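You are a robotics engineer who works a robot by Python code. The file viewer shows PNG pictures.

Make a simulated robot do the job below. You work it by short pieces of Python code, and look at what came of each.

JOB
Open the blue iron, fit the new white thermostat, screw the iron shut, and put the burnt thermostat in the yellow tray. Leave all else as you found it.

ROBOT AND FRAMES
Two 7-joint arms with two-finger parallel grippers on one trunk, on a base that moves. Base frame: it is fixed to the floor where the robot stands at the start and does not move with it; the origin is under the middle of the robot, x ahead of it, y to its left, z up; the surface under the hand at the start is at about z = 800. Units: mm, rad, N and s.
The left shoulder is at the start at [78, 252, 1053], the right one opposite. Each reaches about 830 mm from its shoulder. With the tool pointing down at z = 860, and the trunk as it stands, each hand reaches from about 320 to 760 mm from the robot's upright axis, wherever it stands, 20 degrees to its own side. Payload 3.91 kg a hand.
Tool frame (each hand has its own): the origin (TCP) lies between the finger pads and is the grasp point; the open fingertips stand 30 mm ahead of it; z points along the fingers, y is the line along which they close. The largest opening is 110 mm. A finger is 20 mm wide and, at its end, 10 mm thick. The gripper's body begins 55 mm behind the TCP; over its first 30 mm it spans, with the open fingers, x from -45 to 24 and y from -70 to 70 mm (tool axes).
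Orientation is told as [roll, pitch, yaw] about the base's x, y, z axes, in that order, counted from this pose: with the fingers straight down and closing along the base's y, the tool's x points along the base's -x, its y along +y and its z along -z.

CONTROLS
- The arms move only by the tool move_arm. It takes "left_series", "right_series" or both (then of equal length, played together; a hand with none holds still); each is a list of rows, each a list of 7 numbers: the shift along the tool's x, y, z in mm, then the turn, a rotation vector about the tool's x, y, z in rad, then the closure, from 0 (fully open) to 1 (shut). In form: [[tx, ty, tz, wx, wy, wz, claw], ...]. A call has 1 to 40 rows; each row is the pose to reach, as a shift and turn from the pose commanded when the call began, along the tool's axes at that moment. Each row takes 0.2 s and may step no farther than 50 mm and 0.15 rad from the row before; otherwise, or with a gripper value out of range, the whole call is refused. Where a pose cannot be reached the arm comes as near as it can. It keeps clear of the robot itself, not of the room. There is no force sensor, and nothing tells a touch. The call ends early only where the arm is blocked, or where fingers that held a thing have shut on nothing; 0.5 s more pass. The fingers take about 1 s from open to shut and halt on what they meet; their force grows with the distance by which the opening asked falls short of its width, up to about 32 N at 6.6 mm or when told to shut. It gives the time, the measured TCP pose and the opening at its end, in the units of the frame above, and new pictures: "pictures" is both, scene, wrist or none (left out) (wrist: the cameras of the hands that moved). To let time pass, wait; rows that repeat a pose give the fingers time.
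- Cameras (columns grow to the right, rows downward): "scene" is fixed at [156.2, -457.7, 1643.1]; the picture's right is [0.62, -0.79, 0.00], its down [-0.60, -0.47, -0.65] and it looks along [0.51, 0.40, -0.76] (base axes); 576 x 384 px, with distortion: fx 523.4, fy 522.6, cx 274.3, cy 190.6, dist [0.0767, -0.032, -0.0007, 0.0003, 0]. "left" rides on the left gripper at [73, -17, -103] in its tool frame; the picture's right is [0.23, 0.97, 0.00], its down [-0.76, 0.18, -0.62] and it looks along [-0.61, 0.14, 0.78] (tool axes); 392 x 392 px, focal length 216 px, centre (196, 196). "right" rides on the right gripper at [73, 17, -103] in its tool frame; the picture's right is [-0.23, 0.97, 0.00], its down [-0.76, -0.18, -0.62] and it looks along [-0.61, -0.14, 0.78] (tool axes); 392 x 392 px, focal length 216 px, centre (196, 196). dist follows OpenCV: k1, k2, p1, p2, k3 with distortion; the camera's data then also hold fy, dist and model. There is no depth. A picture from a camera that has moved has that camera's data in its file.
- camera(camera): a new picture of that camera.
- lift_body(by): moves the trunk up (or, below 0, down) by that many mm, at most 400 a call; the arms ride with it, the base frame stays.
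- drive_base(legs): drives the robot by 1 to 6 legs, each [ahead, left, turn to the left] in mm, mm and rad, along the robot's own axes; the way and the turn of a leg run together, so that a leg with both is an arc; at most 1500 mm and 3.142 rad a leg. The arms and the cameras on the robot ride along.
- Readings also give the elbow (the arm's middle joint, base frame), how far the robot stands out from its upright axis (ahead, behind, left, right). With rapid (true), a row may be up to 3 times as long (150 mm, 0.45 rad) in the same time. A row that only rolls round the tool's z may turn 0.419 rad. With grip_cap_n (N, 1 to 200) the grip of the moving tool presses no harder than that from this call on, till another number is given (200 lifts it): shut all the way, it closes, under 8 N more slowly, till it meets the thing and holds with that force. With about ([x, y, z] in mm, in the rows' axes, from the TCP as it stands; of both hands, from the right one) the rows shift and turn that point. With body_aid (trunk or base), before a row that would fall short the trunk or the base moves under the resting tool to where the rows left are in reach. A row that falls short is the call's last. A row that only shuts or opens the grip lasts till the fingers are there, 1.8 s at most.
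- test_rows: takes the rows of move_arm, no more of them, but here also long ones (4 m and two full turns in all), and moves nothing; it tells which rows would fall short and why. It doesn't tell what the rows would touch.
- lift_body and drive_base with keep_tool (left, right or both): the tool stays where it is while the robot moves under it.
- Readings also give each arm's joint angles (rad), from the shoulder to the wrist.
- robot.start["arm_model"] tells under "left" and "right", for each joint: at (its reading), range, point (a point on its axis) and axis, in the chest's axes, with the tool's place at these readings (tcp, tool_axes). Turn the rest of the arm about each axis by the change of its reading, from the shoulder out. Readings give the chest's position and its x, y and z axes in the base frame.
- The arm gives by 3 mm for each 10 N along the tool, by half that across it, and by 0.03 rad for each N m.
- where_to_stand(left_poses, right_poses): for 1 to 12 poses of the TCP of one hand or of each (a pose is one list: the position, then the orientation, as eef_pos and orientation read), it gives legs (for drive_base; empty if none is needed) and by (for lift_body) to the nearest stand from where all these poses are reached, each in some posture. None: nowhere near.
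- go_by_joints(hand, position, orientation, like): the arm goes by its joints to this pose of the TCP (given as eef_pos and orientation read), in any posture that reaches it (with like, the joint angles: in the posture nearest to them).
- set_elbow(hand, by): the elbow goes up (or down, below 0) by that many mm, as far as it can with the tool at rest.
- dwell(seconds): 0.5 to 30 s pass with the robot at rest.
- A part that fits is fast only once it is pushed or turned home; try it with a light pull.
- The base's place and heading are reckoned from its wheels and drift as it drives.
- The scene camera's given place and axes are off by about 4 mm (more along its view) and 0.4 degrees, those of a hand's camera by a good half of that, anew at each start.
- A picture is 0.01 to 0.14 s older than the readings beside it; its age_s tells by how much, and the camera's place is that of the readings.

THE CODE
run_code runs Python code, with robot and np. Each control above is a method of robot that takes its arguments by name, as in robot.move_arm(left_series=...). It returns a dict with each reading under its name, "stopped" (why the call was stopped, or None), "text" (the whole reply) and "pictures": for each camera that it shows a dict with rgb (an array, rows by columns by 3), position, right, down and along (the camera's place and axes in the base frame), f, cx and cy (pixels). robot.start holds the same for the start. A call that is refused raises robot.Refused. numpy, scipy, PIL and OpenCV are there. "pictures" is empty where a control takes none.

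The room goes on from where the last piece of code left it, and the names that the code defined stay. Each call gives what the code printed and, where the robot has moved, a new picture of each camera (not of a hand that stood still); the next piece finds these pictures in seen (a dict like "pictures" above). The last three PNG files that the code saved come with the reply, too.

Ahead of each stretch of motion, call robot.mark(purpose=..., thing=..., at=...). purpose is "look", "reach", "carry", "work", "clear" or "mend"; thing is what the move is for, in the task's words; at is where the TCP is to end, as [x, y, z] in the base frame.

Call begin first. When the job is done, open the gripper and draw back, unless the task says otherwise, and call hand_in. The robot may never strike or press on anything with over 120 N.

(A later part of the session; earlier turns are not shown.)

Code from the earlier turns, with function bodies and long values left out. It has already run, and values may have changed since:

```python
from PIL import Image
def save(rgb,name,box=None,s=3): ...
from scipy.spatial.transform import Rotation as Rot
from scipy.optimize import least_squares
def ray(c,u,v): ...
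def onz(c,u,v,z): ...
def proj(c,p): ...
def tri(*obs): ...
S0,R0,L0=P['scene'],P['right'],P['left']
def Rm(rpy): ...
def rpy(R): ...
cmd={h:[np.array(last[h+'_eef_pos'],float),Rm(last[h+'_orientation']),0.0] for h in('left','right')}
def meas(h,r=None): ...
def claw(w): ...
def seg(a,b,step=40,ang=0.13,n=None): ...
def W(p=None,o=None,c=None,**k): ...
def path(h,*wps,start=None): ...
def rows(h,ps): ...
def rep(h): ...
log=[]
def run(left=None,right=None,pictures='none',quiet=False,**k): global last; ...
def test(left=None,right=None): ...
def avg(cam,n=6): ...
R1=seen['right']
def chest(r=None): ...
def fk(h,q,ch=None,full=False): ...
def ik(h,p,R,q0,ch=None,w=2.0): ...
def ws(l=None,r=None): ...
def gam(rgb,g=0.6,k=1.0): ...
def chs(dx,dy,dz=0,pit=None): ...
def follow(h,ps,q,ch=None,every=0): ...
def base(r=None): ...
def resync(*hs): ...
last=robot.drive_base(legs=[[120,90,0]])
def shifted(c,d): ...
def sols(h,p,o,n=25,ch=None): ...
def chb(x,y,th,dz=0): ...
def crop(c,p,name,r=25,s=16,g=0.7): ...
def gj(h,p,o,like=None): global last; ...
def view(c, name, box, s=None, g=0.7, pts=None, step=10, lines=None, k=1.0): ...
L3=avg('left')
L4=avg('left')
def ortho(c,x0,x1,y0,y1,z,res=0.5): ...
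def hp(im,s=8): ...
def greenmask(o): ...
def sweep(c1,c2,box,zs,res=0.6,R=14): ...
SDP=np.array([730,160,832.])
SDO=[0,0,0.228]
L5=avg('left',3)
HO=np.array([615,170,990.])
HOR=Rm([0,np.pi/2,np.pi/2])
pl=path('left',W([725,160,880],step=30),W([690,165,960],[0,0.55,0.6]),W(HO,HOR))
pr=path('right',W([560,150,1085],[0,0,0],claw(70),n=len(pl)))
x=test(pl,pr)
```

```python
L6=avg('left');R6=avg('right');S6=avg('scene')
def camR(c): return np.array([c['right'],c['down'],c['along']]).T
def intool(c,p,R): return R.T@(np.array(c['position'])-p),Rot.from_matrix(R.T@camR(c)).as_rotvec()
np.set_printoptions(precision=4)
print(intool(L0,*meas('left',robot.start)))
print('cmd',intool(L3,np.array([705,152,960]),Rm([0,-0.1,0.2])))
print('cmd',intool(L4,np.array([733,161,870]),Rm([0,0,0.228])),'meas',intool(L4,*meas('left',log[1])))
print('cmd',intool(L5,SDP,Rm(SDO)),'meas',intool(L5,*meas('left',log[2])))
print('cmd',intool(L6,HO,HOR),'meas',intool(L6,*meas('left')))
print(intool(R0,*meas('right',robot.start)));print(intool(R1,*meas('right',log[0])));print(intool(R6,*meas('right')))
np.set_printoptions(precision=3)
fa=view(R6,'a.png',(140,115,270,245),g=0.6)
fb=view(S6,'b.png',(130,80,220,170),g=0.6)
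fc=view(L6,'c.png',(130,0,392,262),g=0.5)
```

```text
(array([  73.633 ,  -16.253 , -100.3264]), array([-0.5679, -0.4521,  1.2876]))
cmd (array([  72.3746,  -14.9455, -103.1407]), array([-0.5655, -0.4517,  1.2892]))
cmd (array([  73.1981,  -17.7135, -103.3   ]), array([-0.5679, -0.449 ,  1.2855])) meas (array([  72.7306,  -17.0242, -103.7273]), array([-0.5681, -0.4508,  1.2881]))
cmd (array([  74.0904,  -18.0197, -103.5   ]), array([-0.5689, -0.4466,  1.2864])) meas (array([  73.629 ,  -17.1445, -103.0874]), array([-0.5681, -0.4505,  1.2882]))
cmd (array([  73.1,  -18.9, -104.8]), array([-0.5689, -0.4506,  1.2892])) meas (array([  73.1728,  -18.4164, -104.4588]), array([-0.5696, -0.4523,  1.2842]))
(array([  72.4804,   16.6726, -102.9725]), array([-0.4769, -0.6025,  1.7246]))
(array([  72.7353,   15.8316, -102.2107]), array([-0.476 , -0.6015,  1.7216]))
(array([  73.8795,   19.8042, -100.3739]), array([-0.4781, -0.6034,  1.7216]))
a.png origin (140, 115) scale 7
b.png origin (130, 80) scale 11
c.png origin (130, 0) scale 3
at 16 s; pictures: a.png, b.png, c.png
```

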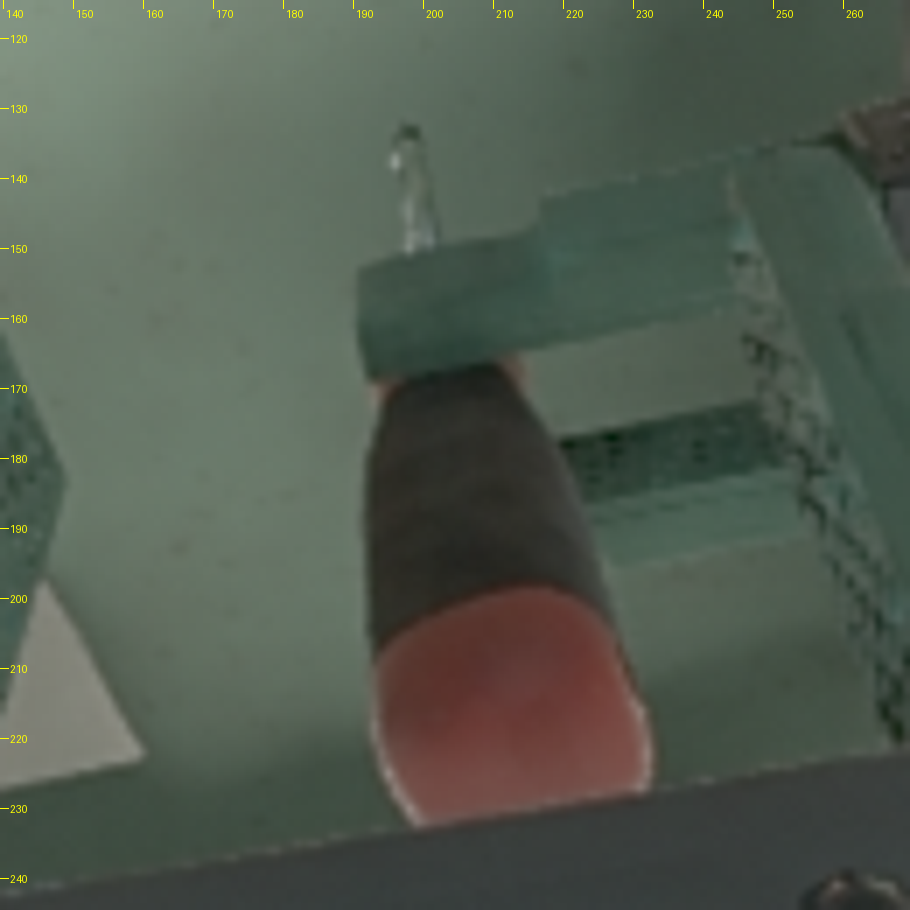

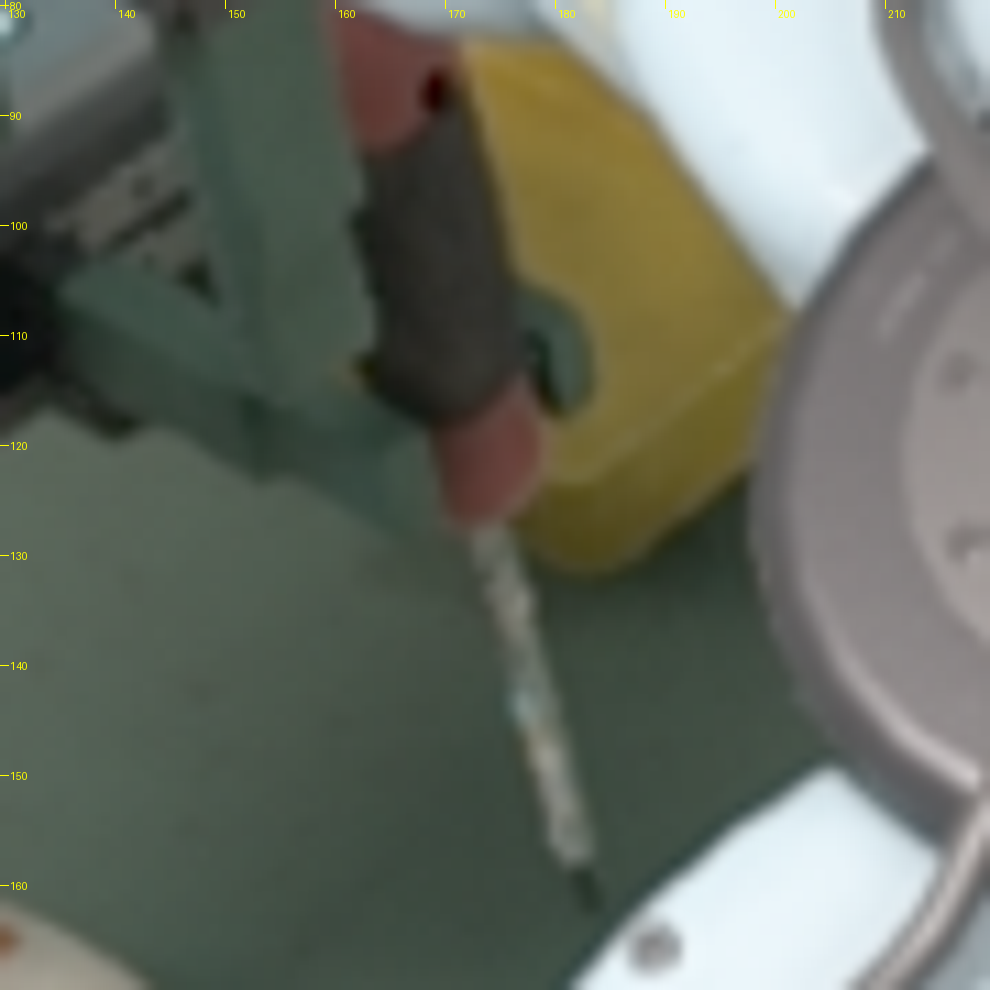

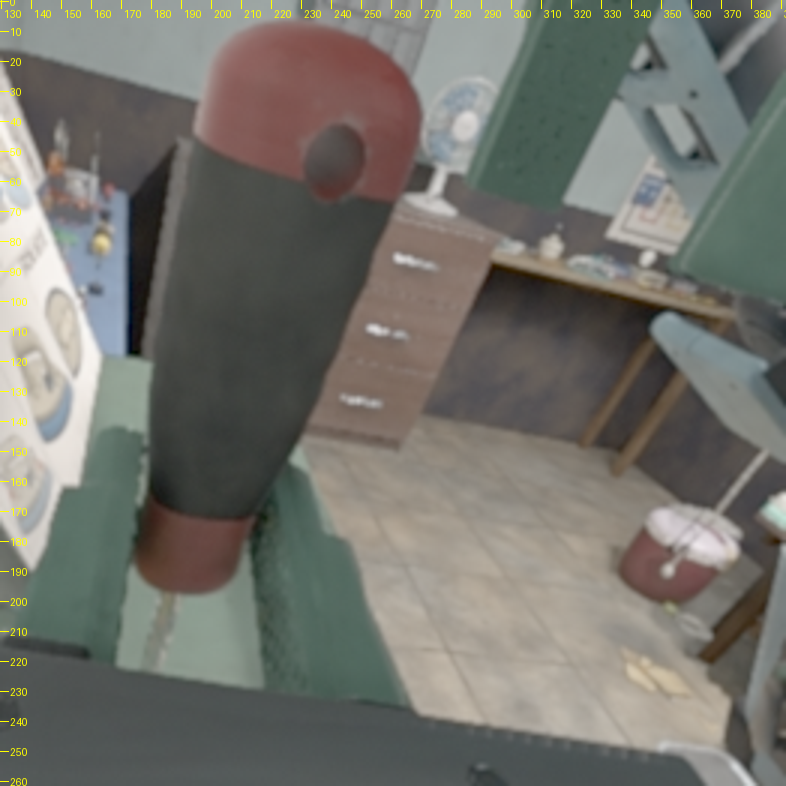

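```python
MT={'left':[np.array([73,-17,-103.]),Rot.from_rotvec([-0.5684,-0.4512,1.2872]).as_matrix()],
    'right':[np.array([73,17,-103.]),Rot.from_rotvec([-0.477,-0.6025,1.7226]).as_matrix()]}
def posed(c,h,p=None,R=None):
    c=dict(c);p=cmd[h][0] if p is None else np.array(p,float);R=cmd[h][1] if R is None else R
    c.setdefault('raw',(np.array(c['position']),camR(c)))
    c['position']=p+R@MT[h][0];M=R@MT[h][1];c['right'],c['down'],c['along']=M.T;c['tp']=p.copy();c['tR']=R.copy();c['h']=h;return c
def shot(h,n=5): return posed(avg(h,n),h)
L6=posed(L6,'left');R6=posed(R6,'right')
print(R6['raw'][0]-R6['position'],L6['raw'][0]-L6['position'])
def onax(c,u,v,ax,val):
    o,d=ray(c,u,v);return o+d*(val-o[ax])/d[ax]
for n,xy in dict(tip=(408,128),shaft=(421,250),collar=(448,385),mid=(468,480),cap=(513,725)).items(): print('R',n,onax(R6,*fa(*xy),0,615))
for n,xy in dict(shaft=(155,665),shaft2=(168,597),collar=(190,545),neck=(203,508),mid=(253,355),cap=(294,168)).items(): print('L',n,onax(L6,*fc(*xy),1,152))
print('tip',tri((R6,*fa(408,128)),(S6,*fb(592,910))))
print('collar',tri((R6,*fa(448,385)),(L6,*fc(190,545))))
for n,xy in dict(tip=(592,910),shaft=(490,525),cap=(405,95)).items(): print('S',n,onax(S6,*fb(*xy),0,615))
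print('left fingertip in R',onax(R6,*fa(368,380),2,1000),onax(R6,*fa(358,268),2,980))
```

```text
[1.7 3.7 0.4] [1.9 1.8 0.1]
R tip [615.    139.707 867.604]
R shaft [615.    141.889 927.164]
R collar [615.    145.762 976.878]
R mid [ 615.     148.051 1004.398]
R cap [ 615.     151.634 1056.814]
L shaft [615.673 152.    941.412]
L shaft2 [616.912 152.    964.863]
L collar [615.069 152.    980.904]
L neck [614.449 152.    991.051]
L mid [ 613.027  152.    1025.231]
L cap [ 614.847  152.    1054.774]
tip (array([616.941, 139.272, 866.583]), [1.5, 1.5])
collar (array([614.507, 145.956, 977.084]), [0.4, 0.4])
S tip [615.    134.77  872.597]
S shaft [615.    141.936 963.957]
S cap [ 615.     141.411 1056.554]
left fingertip in R [ 597.554  137.02  1000.   ] [589.828 137.035 980.   ]
at 16 s; pictures: none, as the robot has not moved
```

```python
def RV(*v): return Rot.from_rotvec(v).as_matrix()
robot.mark(purpose='reach',thing='screwdriver',at=[612.5,146.8,1041])
pr=path('right',W([598,148,1062],c=claw(62),n=2),W([612.5,146.8,1041],c=claw(48),n=2))
pl=path('left',W(o=RV(0.058,0,0)@HOR,n=2))
r=run(pl,pr)
L7=shot('left');R7=shot('right');S7=avg('scene')
fa=view(R7,'a.png',(130,80,290,240),g=0.6)
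fc=view(L7,'c.png',(110,0,350,240),g=0.5)
```

```text
left pos [615.3 170.2 989.6] rpy [0.054 1.513 1.623] w 27.1 | err [ 0.3  0.2 -0.4] [-0.     0.003 -0.002] | q [1.573, 0.859, -0.993, 1.911, 2.47, -0.719, 1.998] elbow [408.3, 579.9, 938.9]
right pos [ 614.6  146.8 1041.3] rpy [ 0.002  0.001 -0.005] w 47.8 | err [2.1 0.  0.3] [ 0.002  0.001 -0.005] | q [2.496, 0.03, -1.494, 1.314, -1.248, 1.737, -1.812] elbow [515.7, -139.9, 1170.0]
a.png origin (130, 80) scale 6
c.png origin (110, 0) scale 4
at 18 s; pictures: scene, right, left, a.png, c.png
```

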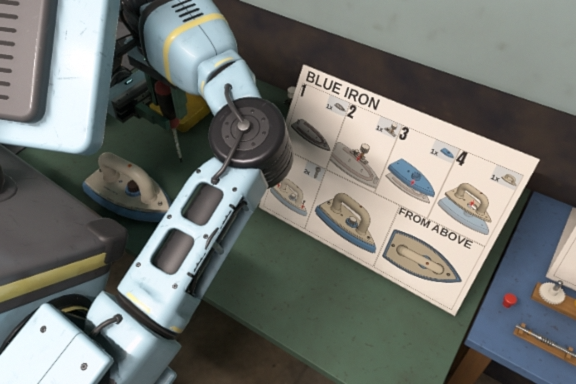

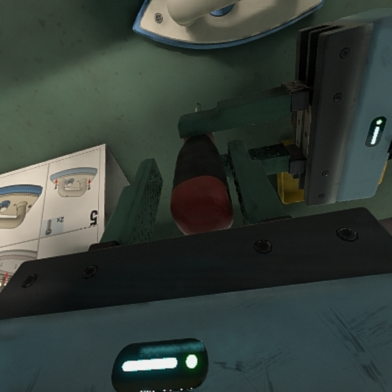

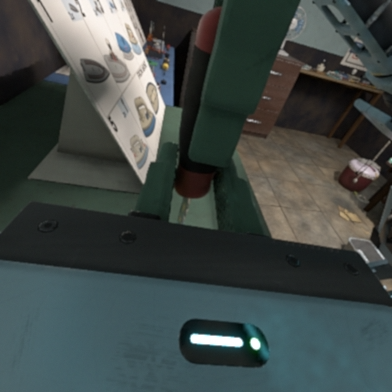

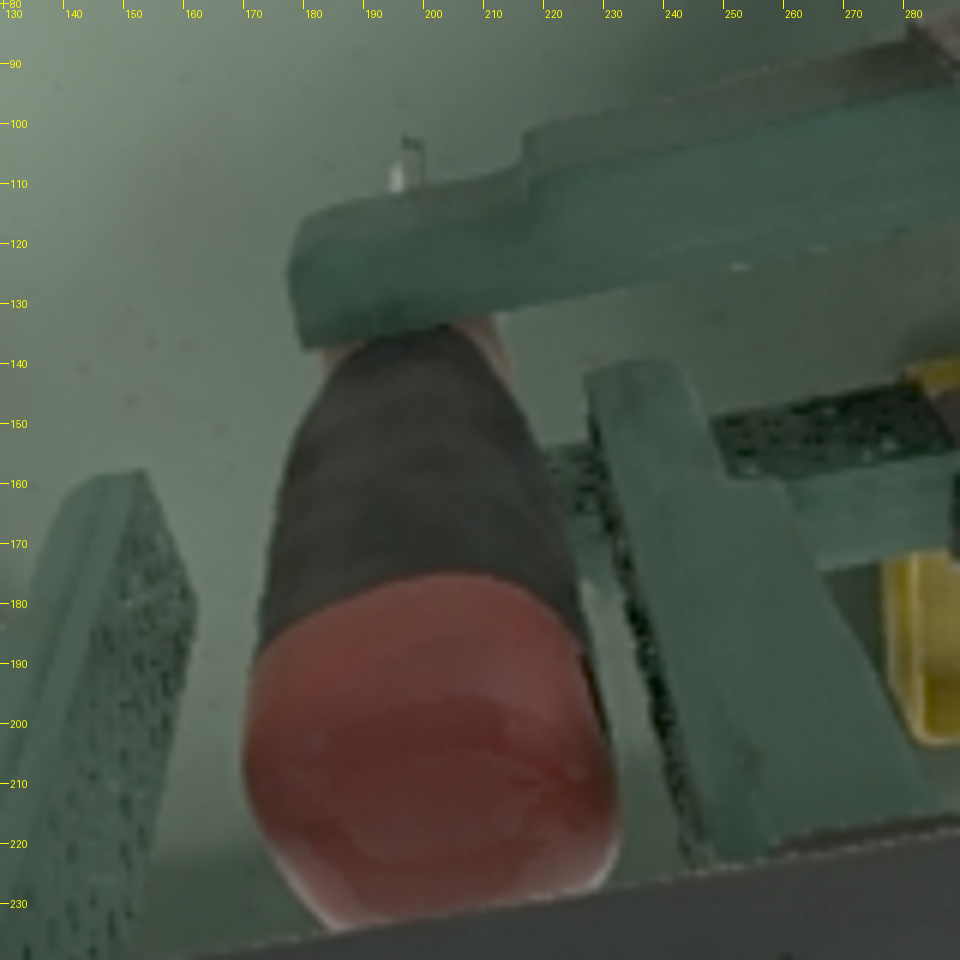

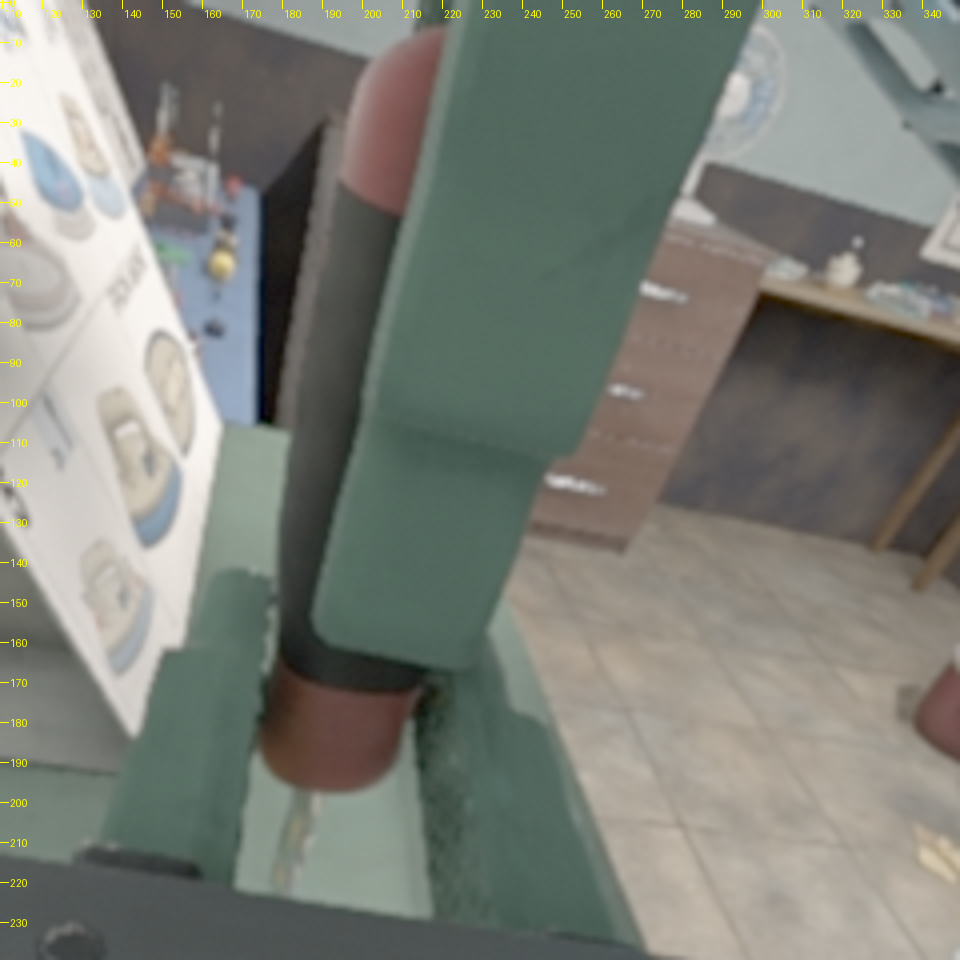

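```python
for xy in[(314,610),(350,460)]: print('L edge',onax(L7,*fc(*xy),1,180))
for xy in[(362,400),(447,10)]: print('L edge up',onax(L7,*fc(*xy),1,185))
for xy in[(487,635),(545,475)]: print('R edge',onax(L7,*fc(*xy),1,171))
for xy in[(577,448),(755,5)]: print('R edge up',onax(L7,*fc(*xy),1,174))
for n,a,b in[('cap',(342,180),None),('mid',(280,500),None),('col',(258,735),(402,745))]:
    print(n,onax(L7,*fc(*a),1,147),None if b is None else onax(L7,*fc(*b),1,147))
for n,a,b in[('cap',(194,136),(394,201)),('mid',(163,300),(347,335)),('mid2',(150,400),(312,420)),('neck',(150,494),(255,517))]:
    A=onax(L6,a[0]/3+129.5,a[1]/3-.5,1,150);B=onax(L6,b[0]/3+129.5,b[1]/3-.5,1,150);print('L6',n,A,B,(A+B)/2)
for n,xy in dict(tip=(408,140),collar=(412,350),mid=(413,470),cap=(432,770)).items(): print('R',n,onax(R7,*fa(*xy),0,612.5))
print('tip tri',tri((R6,408/7+139.5,128/7+114.5),(R7,*fa(408,140))))
print('own fingertips',onz(R7,*fa(146,470),1011),onz(R7,*fa(198,603),1011),onz(R7,*fa(584,372),1011))
```

```text
L edge [ 624.992  180.    1017.151]
L edge [ 624.944  180.    1035.176]
L edge up [ 625.543  185.    1042.766]
L edge up [ 626.021  185.    1070.279]
R edge [ 601.538  171.    1013.567]
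R edge [ 602.165  171.    1035.245]
R edge up [ 600.835  174.    1039.869]
R edge up [ 601.116  174.    1076.393]
cap [ 630.708  147.    1054.138] None
mid [ 630.895  147.    1014.573] None
col [626.994 147.    970.561] [601.278 147.    974.463]
L6 cap [ 631.05   150.    1055.103] [ 597.14   150.    1054.017] [ 614.095  150.    1054.56 ]
L6 mid [ 631.1   150.   1030.35] [ 596.821  150.    1032.083] [ 613.961  150.    1031.217]
L6 mid2 [ 630.008  150.    1011.543] [ 597.587  150.    1014.829] [ 613.798  150.    1013.186]
L6 neck [626.179 150.    990.687] [602.341 150.    990.224] [614.26  150.    990.456]
R tip [612.5   148.388 869.531]
R collar [612.5   148.501 972.139]
R mid [ 612.5    148.383 1006.614]
R cap [ 612.5    149.653 1060.416]
tip tri (array([604.832, 145.942, 895.177]), [4.0, 4.0])
own fingertips [ 603.242  119.    1011.   ] [ 622.148  118.912 1011.   ] [ 602.697  169.679 1011.   ]
at 18 s; pictures: none, as the robot has not moved
```

```python
robot.mark(purpose='reach',thing='screwdriver',at=[612.8,150.7,1041])
r=run(right=path('right',W([612.8,150.7,1041],n=1),W(c=1.0)))
L8=shot('left',2);R8=shot('right',2)
HO_R=[x.copy() if hasattr(x,'copy') else x for x in cmd['right']];HO_L=[x.copy() if hasattr(x,'copy') else x for x in cmd['left']]
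if 28<last['right_width']<37:
    robot.mark(purpose='clear',thing='screwdriver',at=[615,225,975])
    r=run(left=path('left',W(c=claw(50)),W([615,225,975],step=30)))
    L9=shot('left');R9=shot('right');S9=avg('scene')
    fa=view(R9,'a.png',(130,80,290,240),g=0.6)
    fc=view(L9,'c.png',(90,0,330,240),g=0.5)
```

```text
right pos [ 615.8  151.2 1042.3] rpy [ 0.002 -0.001 -0.005] w 28.9 | err [3.  0.5 1.3] [ 0.002 -0.001 -0.005] | q [2.496, 0.016, -1.494, 1.295, -1.25, 1.738, -1.817] elbow [513.6, -132.9, 1169.8]
left pos [616.  223.9 973.9] rpy [0.065 1.514 1.635] w 50.3 | err [ 1.  -1.1 -1.1] [-0.001  0.004 -0.001] | q [1.466, 0.955, -0.897, 1.878, 2.557, -0.845, 1.887] elbow [377.2, 602.6, 937.0]
a.png origin (130, 80) scale 6
c.png origin (90, 0) scale 4
at 20 s; pictures: scene, right, left, a.png, c.png
```

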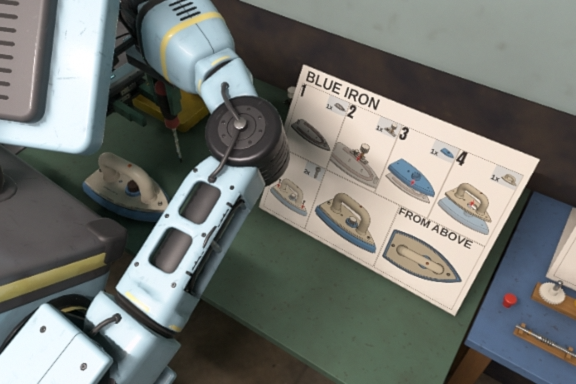

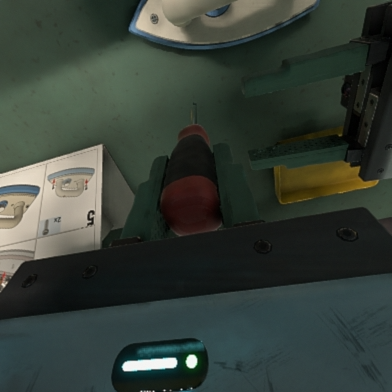

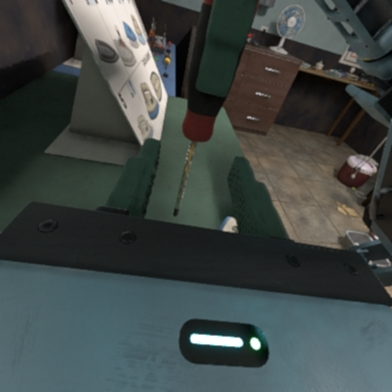

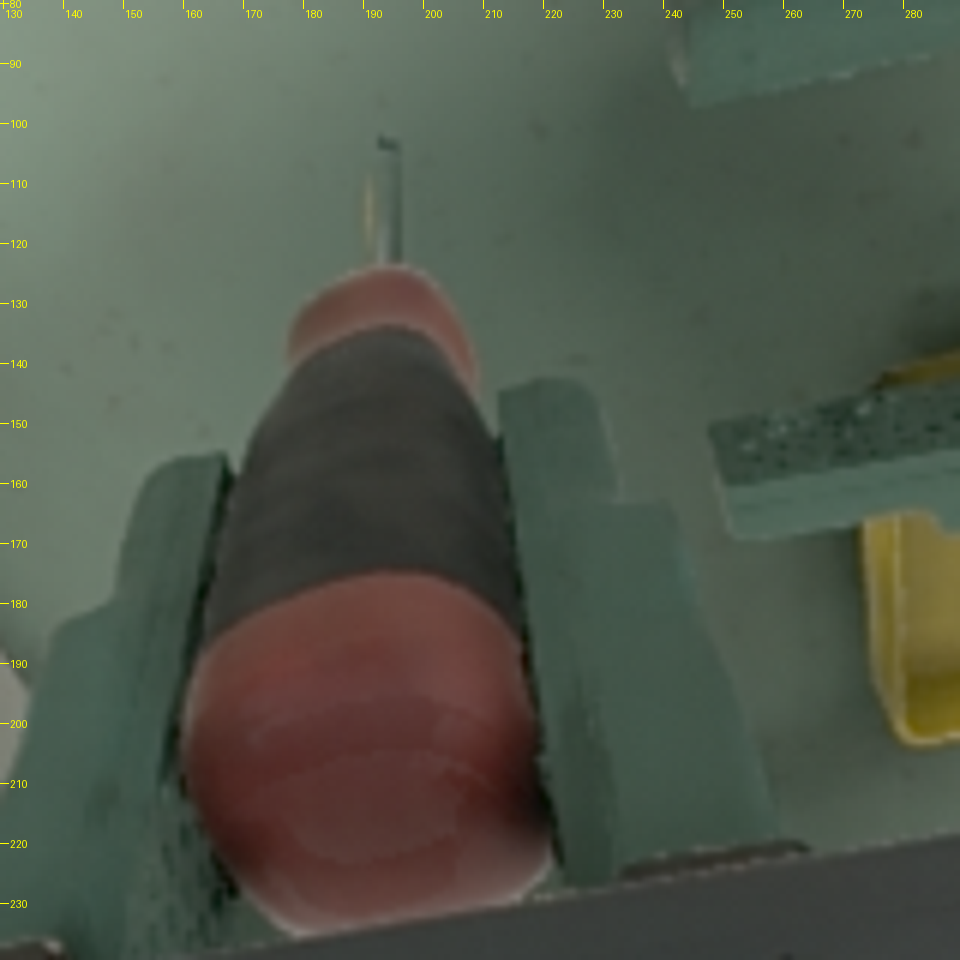

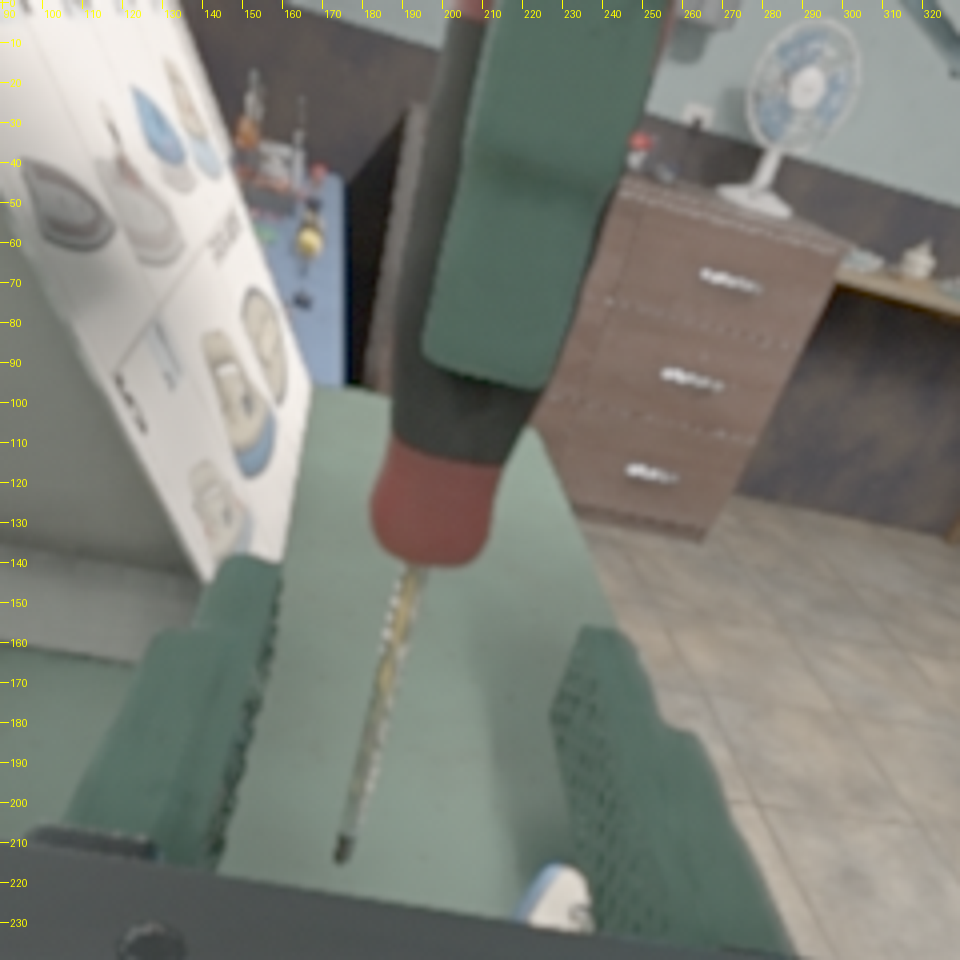

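```python
print('tip',tri((R9,*fa(386,142)),(L9,*fc(341,863))))
f1=view(R9,'a.png',(125,0,215,60),g=0.8)
f2=view(R6,'b.png',(145,0,305,100),g=0.8)
f3=view(L9,'c.png',(165,190,245,250),g=0.8)
```

```text
tip (array([615.061, 146.971, 862.373]), [1.0, 1.0])
a.png origin (125, 0) scale 11
b.png origin (145, 0) scale 6
c.png origin (165, 190) scale 12
at 20 s; pictures: a.png, b.png, c.png
```

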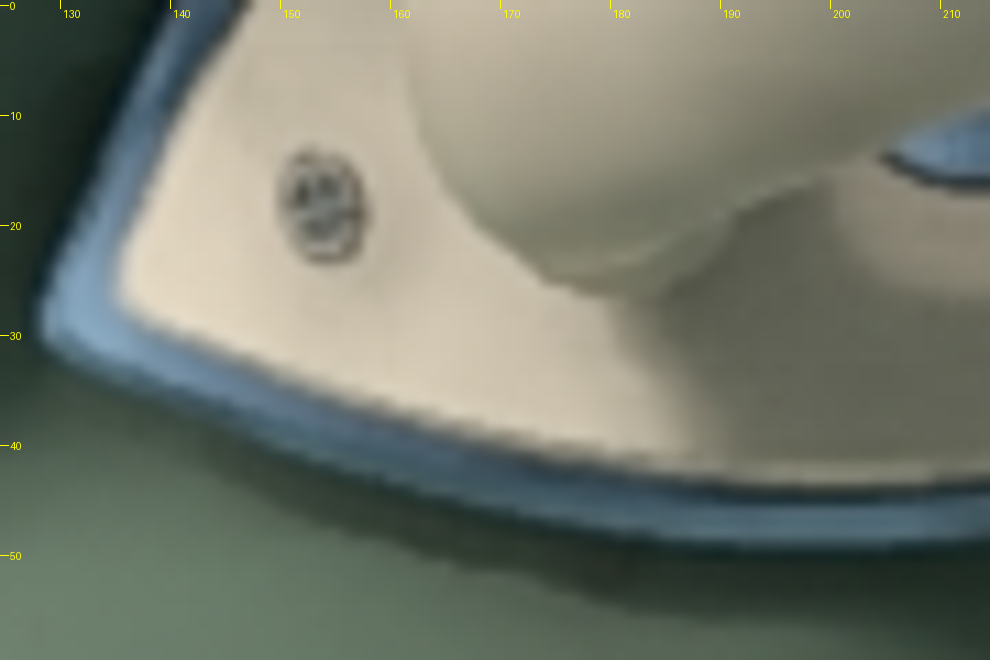

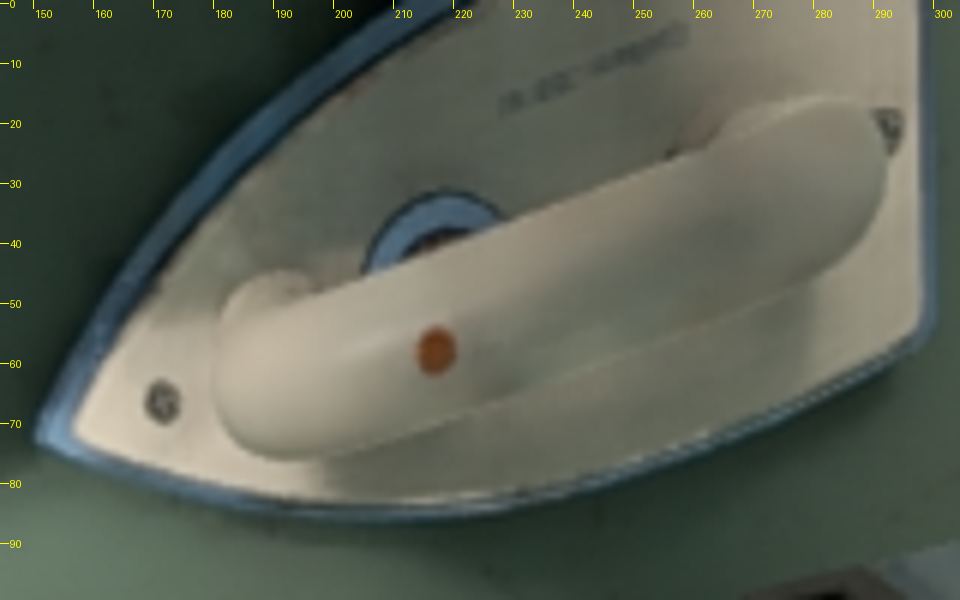

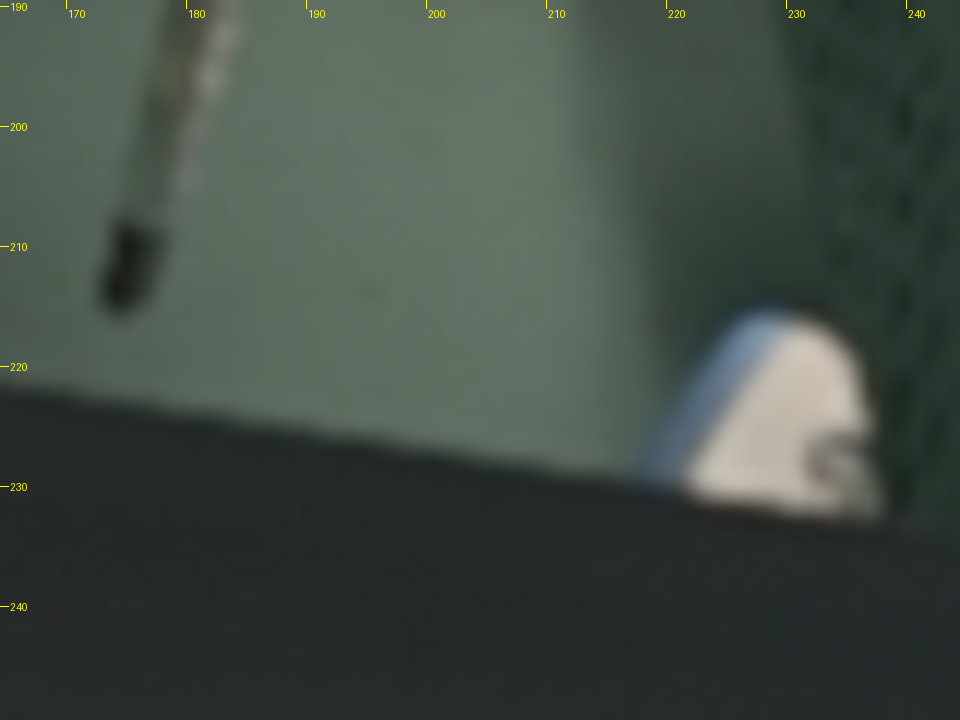

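```python
print(tri((R9,*f1(323,206)),(R6,*f2(162,402))),tri((R9,*f1(323,206)),(L9,*f3(848,462))))
print(onz(R9,*f1(323,206),830),onz(R6,*f2(162,402),830),onz(R6,*f2(886,131),830))
def Rdir(head,down,roll=0):
    # tool points toward heading `head`, `down` below the horizontal; roll 0: camera on top
    z=np.array([np.cos(head)*np.cos(down),np.sin(head)*np.cos(down),-np.sin(down)])
    x=np.array([np.cos(head)*np.sin(down),np.sin(head)*np.sin(down),np.cos(down)])
    return np.c_[x,np.cross(z,x),z]@RV(0,0,roll)
FS=np.array([526,121,830.])
for p,hd,dn in[([600,170,875],-2.2,0.5),([610,165,875],-2.3,0.45),([610,150,870],-2.4,0.45),([615,160,880],-2.2,0.3)]:
    R=Rdir(hd,dn);c=posed(L9,'left',p,R)
    print(c['position'],proj(c,FS),np.linalg.norm(c['position']-FS))
    pl=path('left',W(p,R));follow('left',pl,last['left_joint angles']);test(pl)
```

```text
(array([524.599, 123.08 , 837.68 ]), [0.5, 0.5]) (array([524.594, 122.33 , 830.66 ]), [0.5, 0.5])
[524.168 122.46  830.   ] [525.485 121.622 830.   ] [512.425 287.789 830.   ]
[646.343 204.78  988.444] [227.883 133.25 ] 215.88487425493864
left end [600. 170. 875.] [ 1.721  0.605 -1.191  1.519  2.268 -1.448  1.759] maxerr 0.0 elbow [470.024 511.715 944.465]
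every row is in reach
[663.316 199.157 985.534] [228.834 133.949] 221.708938124701
left end [610. 165. 875.] [ 1.733  0.517 -1.189  1.371  2.308 -1.574  1.665] maxerr 0.0 elbow [483.639 485.71  942.226]
every row is in reach
[666.459 178.663 980.534] [232.443 136.779] 213.80909798238835
left end [610. 150. 870.] [ 1.753  0.432 -1.212  1.278  2.302 -1.656  1.606] maxerr 0.0 elbow [495.765 459.016 943.116]
every row is in reach
[673.957 212.11  980.178] [237.343 158.226] 229.66434757686093
left end [615. 160. 880.] [ 1.664  0.531 -1.138  1.365  2.397 -1.501  1.672] maxerr 0.0 elbow [473.964 490.494 925.452]
every row is in reach
at 20 s; pictures: scene
```

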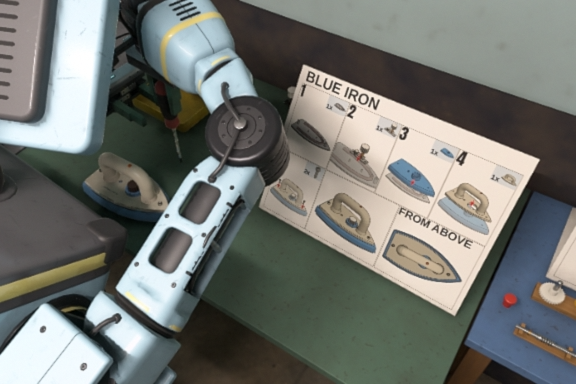

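```python
FS=np.array([524.5,122.2,830.])
hov=[524.5,124,1024]
pr=path('right',W([540,122,1038],[0,0,-0.75],n=6),W(hov,[0,0,-1.5],n=6))
pl=path('left',W([615,222,960],n=3),W([607,170,877],Rdir(-2.35,0.5),claw(56),n=9))
x=test(pl,pr)
if 'every row' in x['text']:
    robot.mark(purpose='reach',thing='front screw of the blue iron',at=hov)
    r=run(pl,pr)
    CAL=[(shot('left'),shot('right'))]
    def pair(L,R,p,r=30,g=0.7,pts=None):
        u,v=proj(L,p);a=view(L,'a.png',(u-r,v-r-8,u+r,v+r-8),g=g,step=5,pts=pts)
        u,v=proj(R,p);b=view(R,'b.png',(u-r,v-r,u+r,v+r),g=g,step=5,pts=pts);return a,b
    fa,fb=pair(*CAL[-1],FS)
```

```text
every row is in reach
left pos [606.  170.6 875.7] rpy [0.011 1.072 0.802] w 55.9 | err [-1.   0.6 -1.3] [0.003 0.005 0.001] | q [1.742, 0.513, -1.176, 1.381, 2.265, -1.627, 1.67] elbow [481.8, 484.3, 941.6]
right pos [ 526.   124.5 1024.9] rpy [ 0.002 -0.002 -1.501] w 29.0 | err [1.5 0.5 0.9] [-0.002 -0.002 -0.001] | q [2.672, 0.157, -1.639, 1.73, -1.054, 1.513, -0.099] elbow [490.3, -185.2, 1220.6]
a.png origin (191, 87) scale 16
b.png origin (166, 69) scale 16
at 23 s; pictures: scene, right, left, a.png, b.png
```

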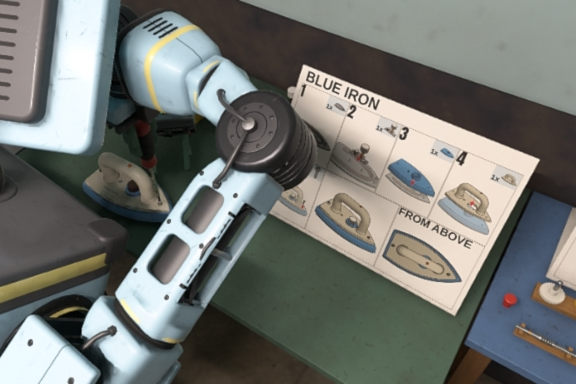

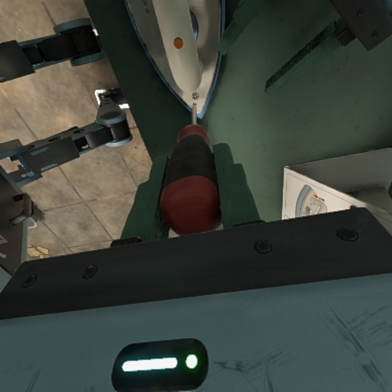

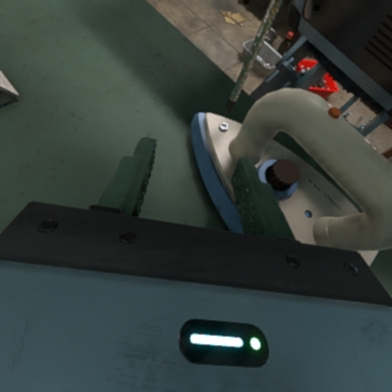

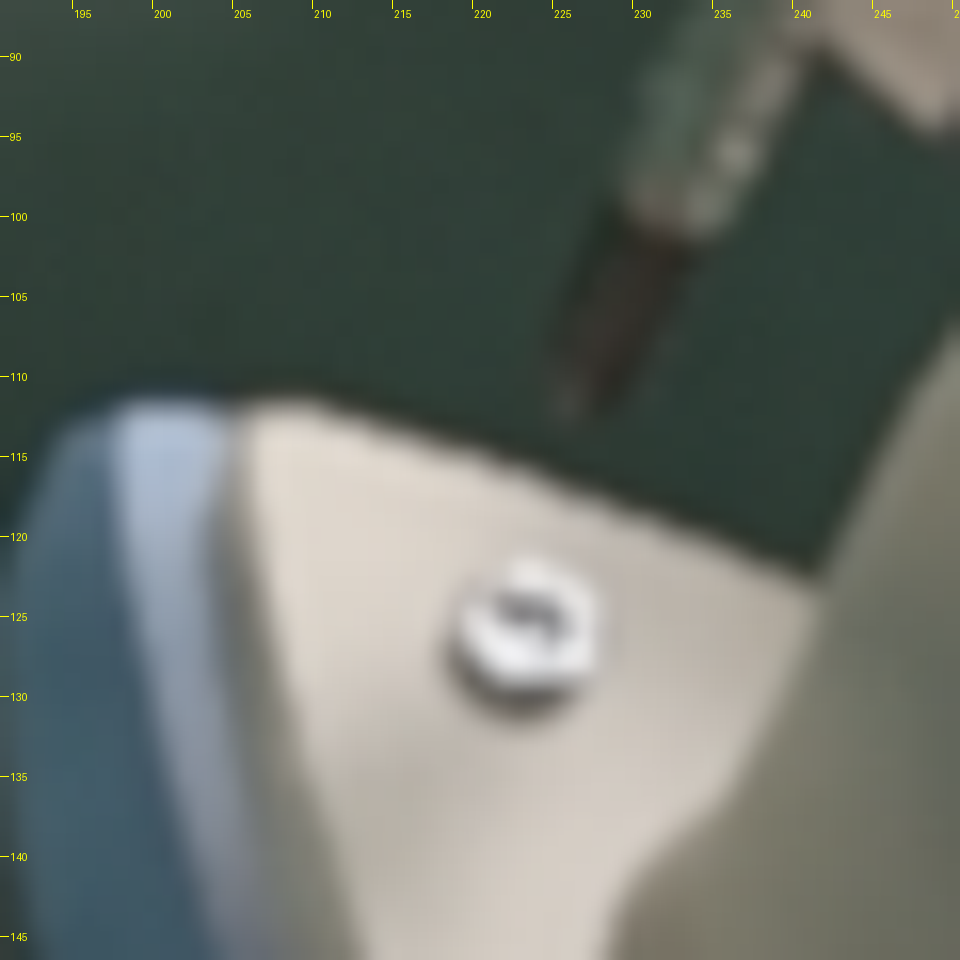

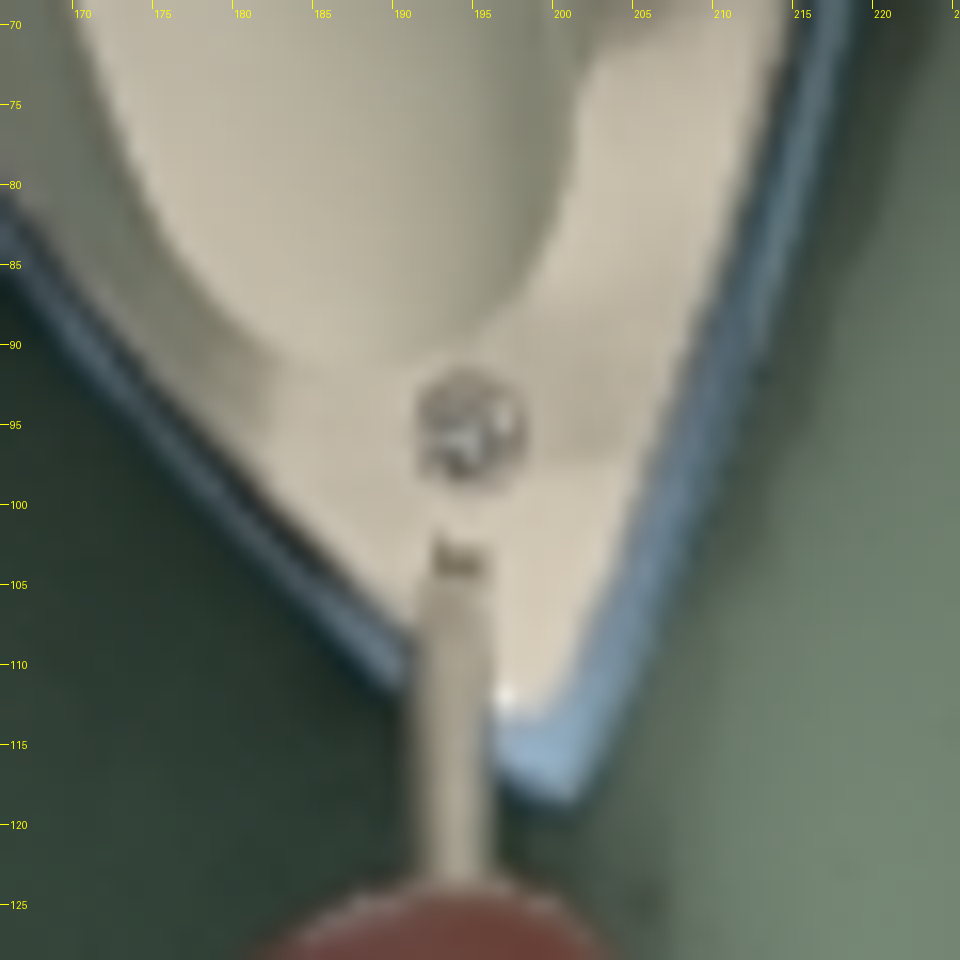

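```python
yawR=-1.5
for y in(-3.05,-4.4):
    r=run(right=path('right',W(o=[0,0,y],ang=0.4)));yawR=y
    CAL.append((shot('left'),shot('right')))
print(r['text'])
def strip(cs,box,name,s=12,g=0.7,step=5,pts=None):
    ims=[]
    import io,contextlib
    for c in cs:
        with contextlib.redirect_stdout(io.StringIO()): view(c,'/tmp/_t.bmp',box,s=s,g=g,step=step,pts=pts)
        ims.append(np.array(Image.open('/tmp/_t.bmp')))
    Image.fromarray(np.hstack(ims)).save(name);w=ims[0].shape[1]
    print(name,'origin',box[:2],'scale',s,'panel',w)
    return lambda x,y:((x%w)/s+int(box[0])-.5,y/s+int(box[1])-.5)
fa=strip([c[0] for c in CAL],(212,85,246,135),'a.png',s=14)
fb=strip([c[1] for c in CAL],(178,82,212,118),'b.png',s=14)
```

```text
right pos [ 526.9  124.5 1024.5] rpy [-0.001 -0.002 -3.055] w 29.0 | err [2.4 0.5 0.5] [ 0.001  0.002 -0.005] | q [2.726, 0.155, -1.702, 1.731, -1.005, 1.456, 1.419] elbow [480.6, -182.6, 1230.5]
right pos [ 526.4  124.3 1024.6] rpy [-0.003  0.     1.877] w 29.0 | err [1.9 0.3 0.6] [ 0.001 -0.003 -0.006] | q [2.759, 0.15, -1.731, 1.735, -0.979, 1.431, 2.758] elbow [477.2, -178.7, 1242.2]
clock: 25.3
left_eef_pos: [605.9, 170.5, 876.1]
left_orientation: [0.01, 1.072, 0.802]
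left_width: 55.9
left_joint angles: [1.744, 0.513, -1.175, 1.382, 2.265, -1.625, 1.674]
left_elbow: [481.8, 484.3, 941.6]
right_eef_pos: [526.4, 124.3, 1024.6]
right_orientation: [-0.003, 0.0, 1.877]
right_width: 29.0
right_joint angles: [2.759, 0.15, -1.731, 1.735, -0.979, 1.431, 2.758]
right_elbow: [477.2, -178.7, 1242.2]
right joints allow a turn about the tool's z of: [0.349, -5.934]
trunk travel left (down, up): [-315.0, 200.0]
robot x, y, heading: [120.6, 95.6, -0.0]
stands out: [663.0, 313.0, 470.0, 328.0]
chest position: [182.9, 93.2, 1062.5]
chest axes: [[0.8399, 0.0009, -0.5428], [-0.0011, 1.0, 0.0], [0.5428, 0.0006, 0.8399]]
a.png origin (212, 85) scale 14 panel 476
b.png origin (178, 82) scale 14 panel 476
at 25 s; pictures: scene, right, a.png, b.png
```

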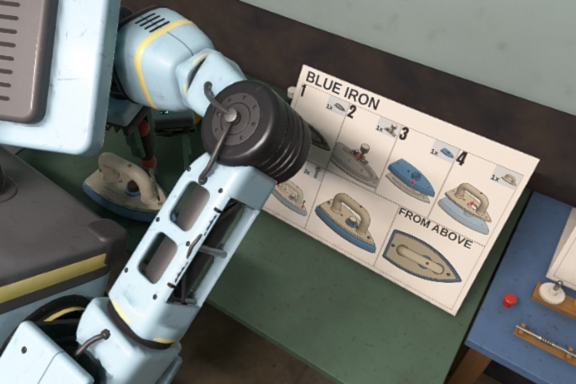

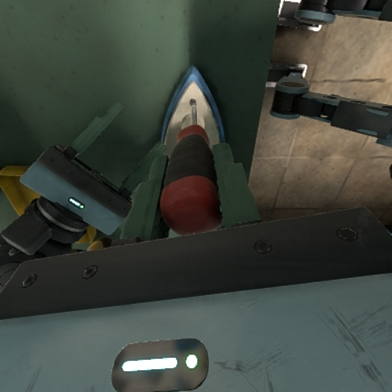

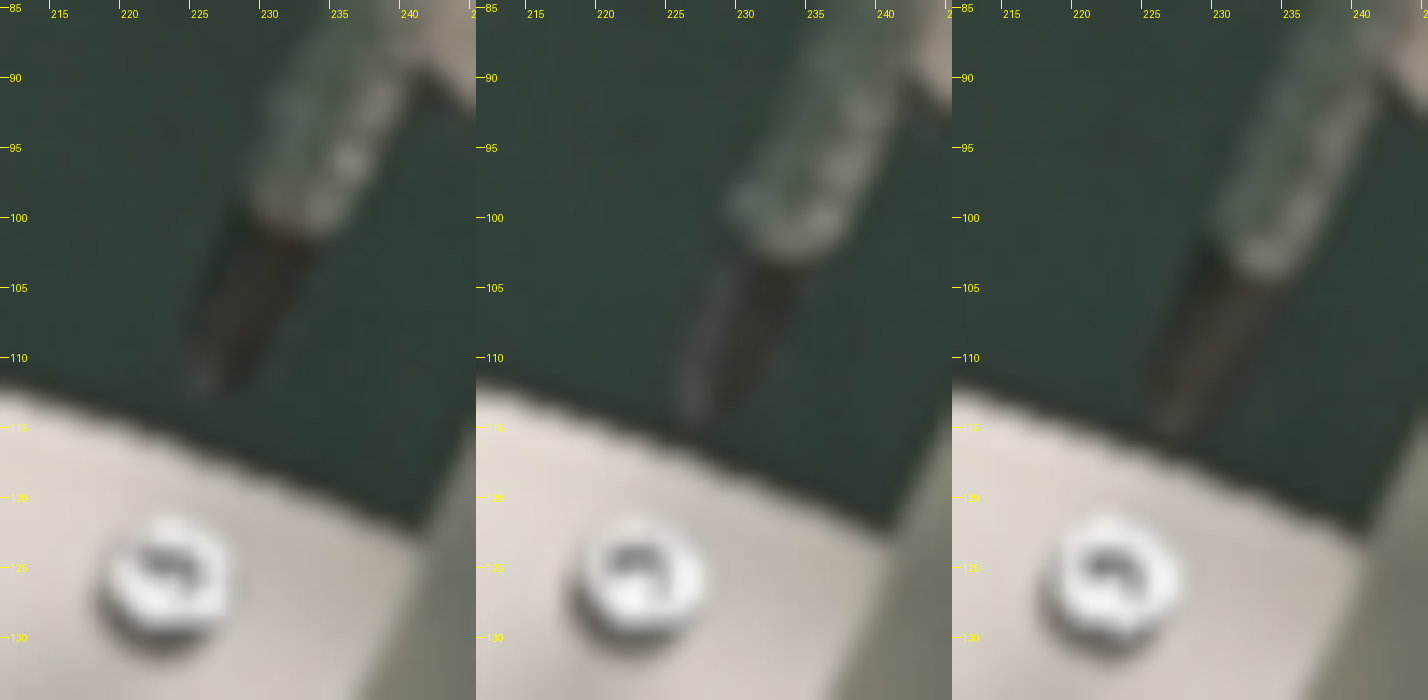

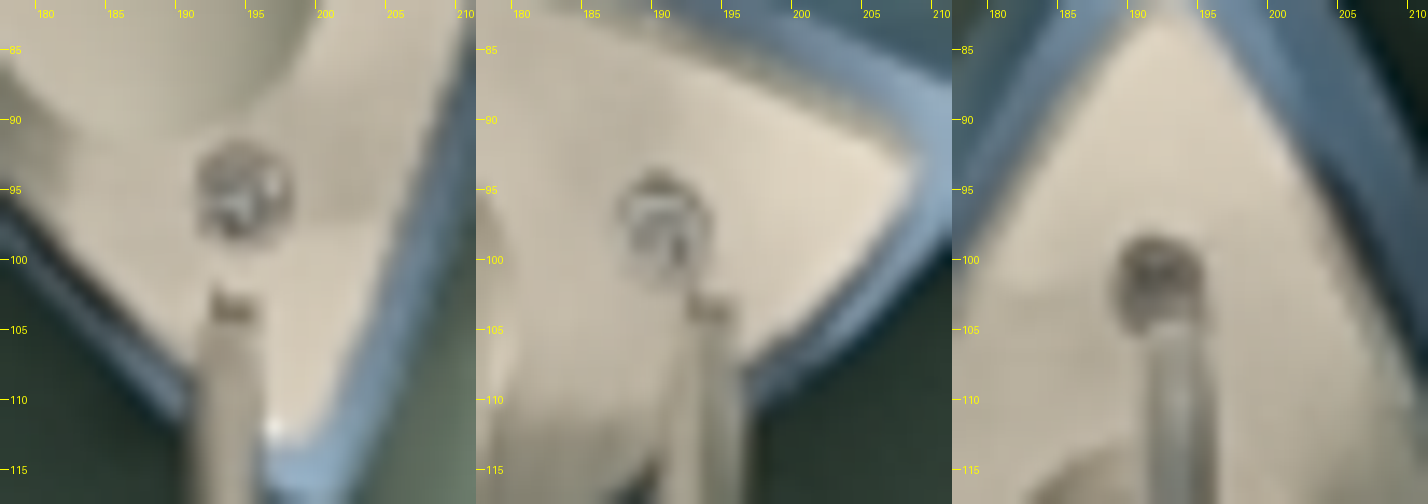

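```python
def adj(c,dp,dr):
    c=dict(c);R=c['tR'];c['position']=c['position']+R@dp;M=R@RV(*dr)@R.T@camR(c);c['right'],c['down'],c['along']=M.T;return c
oLt=[fa(208,405),fa(695,425),fa(1170,437)];oLh=[fa(287,205),fa(780,233),fa(1260,245)];oLs=[fa(172,572),fa(643,570),fa(1117,573)]
oRs=[fb(243,197),fb(665,227),fb(1158,290)];oRt=fb(233,304)
def res(x):
    s,t,dpR,drR,dpL,drL=x[:18].reshape(6,3);hl=x[18];out=[dpR/2,drR/.004,dpL/3,drL/.006]
    for i,(L,R) in enumerate(CAL):
        L_=adj(L,dpL,drL);R_=adj(R,dpR,drR);tip=R['tp']+R['tR']@t;sh=x[19+2*i:21+2*i]
        out+=[(proj(L_,tip)+sh-oLt[i])/.6,(proj(L_,tip+[0,0,hl])+sh-oLh[i])/.4,(proj(L_,s)+sh-oLs[i])/.3,(proj(R_,s)-oRs[i])/.3,sh/.3]
    out+=[(proj(R_,tip)-oRt)/.5]
    out+=[(proj(adj(R9,dpR,drR),s)-f1(323,206))/1.0,(proj(adj(R6,dpR,drR),s)-f2(162,402))/1.0]
    out+=[(proj(adj(L9,dpL,drL),R9['tp']+R9['tR']@t)-f3(118,318))/2.0]
    return np.concatenate(out)
x0=np.r_[FS,0,0,177,np.zeros(12),10,np.zeros(6)]
s_=least_squares(res,x0);print(s_.x[:18].reshape(6,3),s_.x[18:],s_.cost);print(s_.fun[12:].round(1))
print(np.sqrt(np.diag(np.linalg.inv(s_.jac.T@s_.jac)))[:6])
print('tip now',cmd['right'][0]+cmd['right'][1]@s_.x[3:6])
```

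```text
[[526.497 127.56  838.749]
 [ -1.284  -0.588 175.625]
 [ -1.254   1.639   0.693]
 [ -0.003  -0.002   0.001]
 [  1.463   2.178  -0.983]
 [ -0.002   0.001  -0.001]] [15.987  0.207 -0.075 -0.195  0.079 -0.038 -0.   ] 9.466346026856968
[-1.1 -0.4 -0.1  0.8 -0.1 -0.2  0.7  1.1  0.7 -0.2  0.2 -0.7  1.1 -0.9 -0.2  0.8 -0.4  0.6 -0.6  0.3 -0.3 -0.  -0.6  0.3  0.8 -0.2 -0.2 -0.7 -0.1
 -0.  -0.9 -1.4  0.9 -0.2  1.4 -0.2 -0.1  0.1]
[0.212 0.181 2.756 0.215 0.239 2.633]
tip now [524.664 125.403 848.375]
at 25 s; pictures: none, as the robot has not moved
```

```python
FS=s_.x[:3].copy();TIP=s_.x[3:6].copy();X1=s_.x.copy()
def tipnow(): return cmd['right'][0]+cmd['right'][1]@TIP
def WT(p,yaw=None,**k):
    R=cmd['right'][1] if yaw is None else Rm([0,0,yaw])
    return W(np.array(p,float)-R@TIP,R,**k)
robot.mark(purpose='reach',thing='front screw of the blue iron',at=(FS+[0,0,174]).tolist())
r=run(right=path('right',WT(FS+[0,0,5],n=2),WT(FS+[0,0,-2],n=2)))
La,Ra=shot('left'),shot('right')
fa=strip([CAL[-1][0],La],(205,70,260,140),'a.png',s=12)
fb=strip([CAL[-1][1],Ra],(178,82,212,118),'b.png',s=14)
```

```text
right pos [ 528.8  126.  1012.7] rpy [-0.003  0.     1.879] w 29.0 | err [ 2.467 -0.158  0.326] [ 0.001 -0.003 -0.004] | q [2.742, 0.14, -1.745, 1.737, -0.997, 1.412, 2.761] elbow [481.7, -176.8, 1232.4]
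a.png origin (205, 70) scale 12 panel 660
b.png origin (178, 82) scale 14 panel 476
at 26 s; pictures: scene, right, a.png, b.png
```

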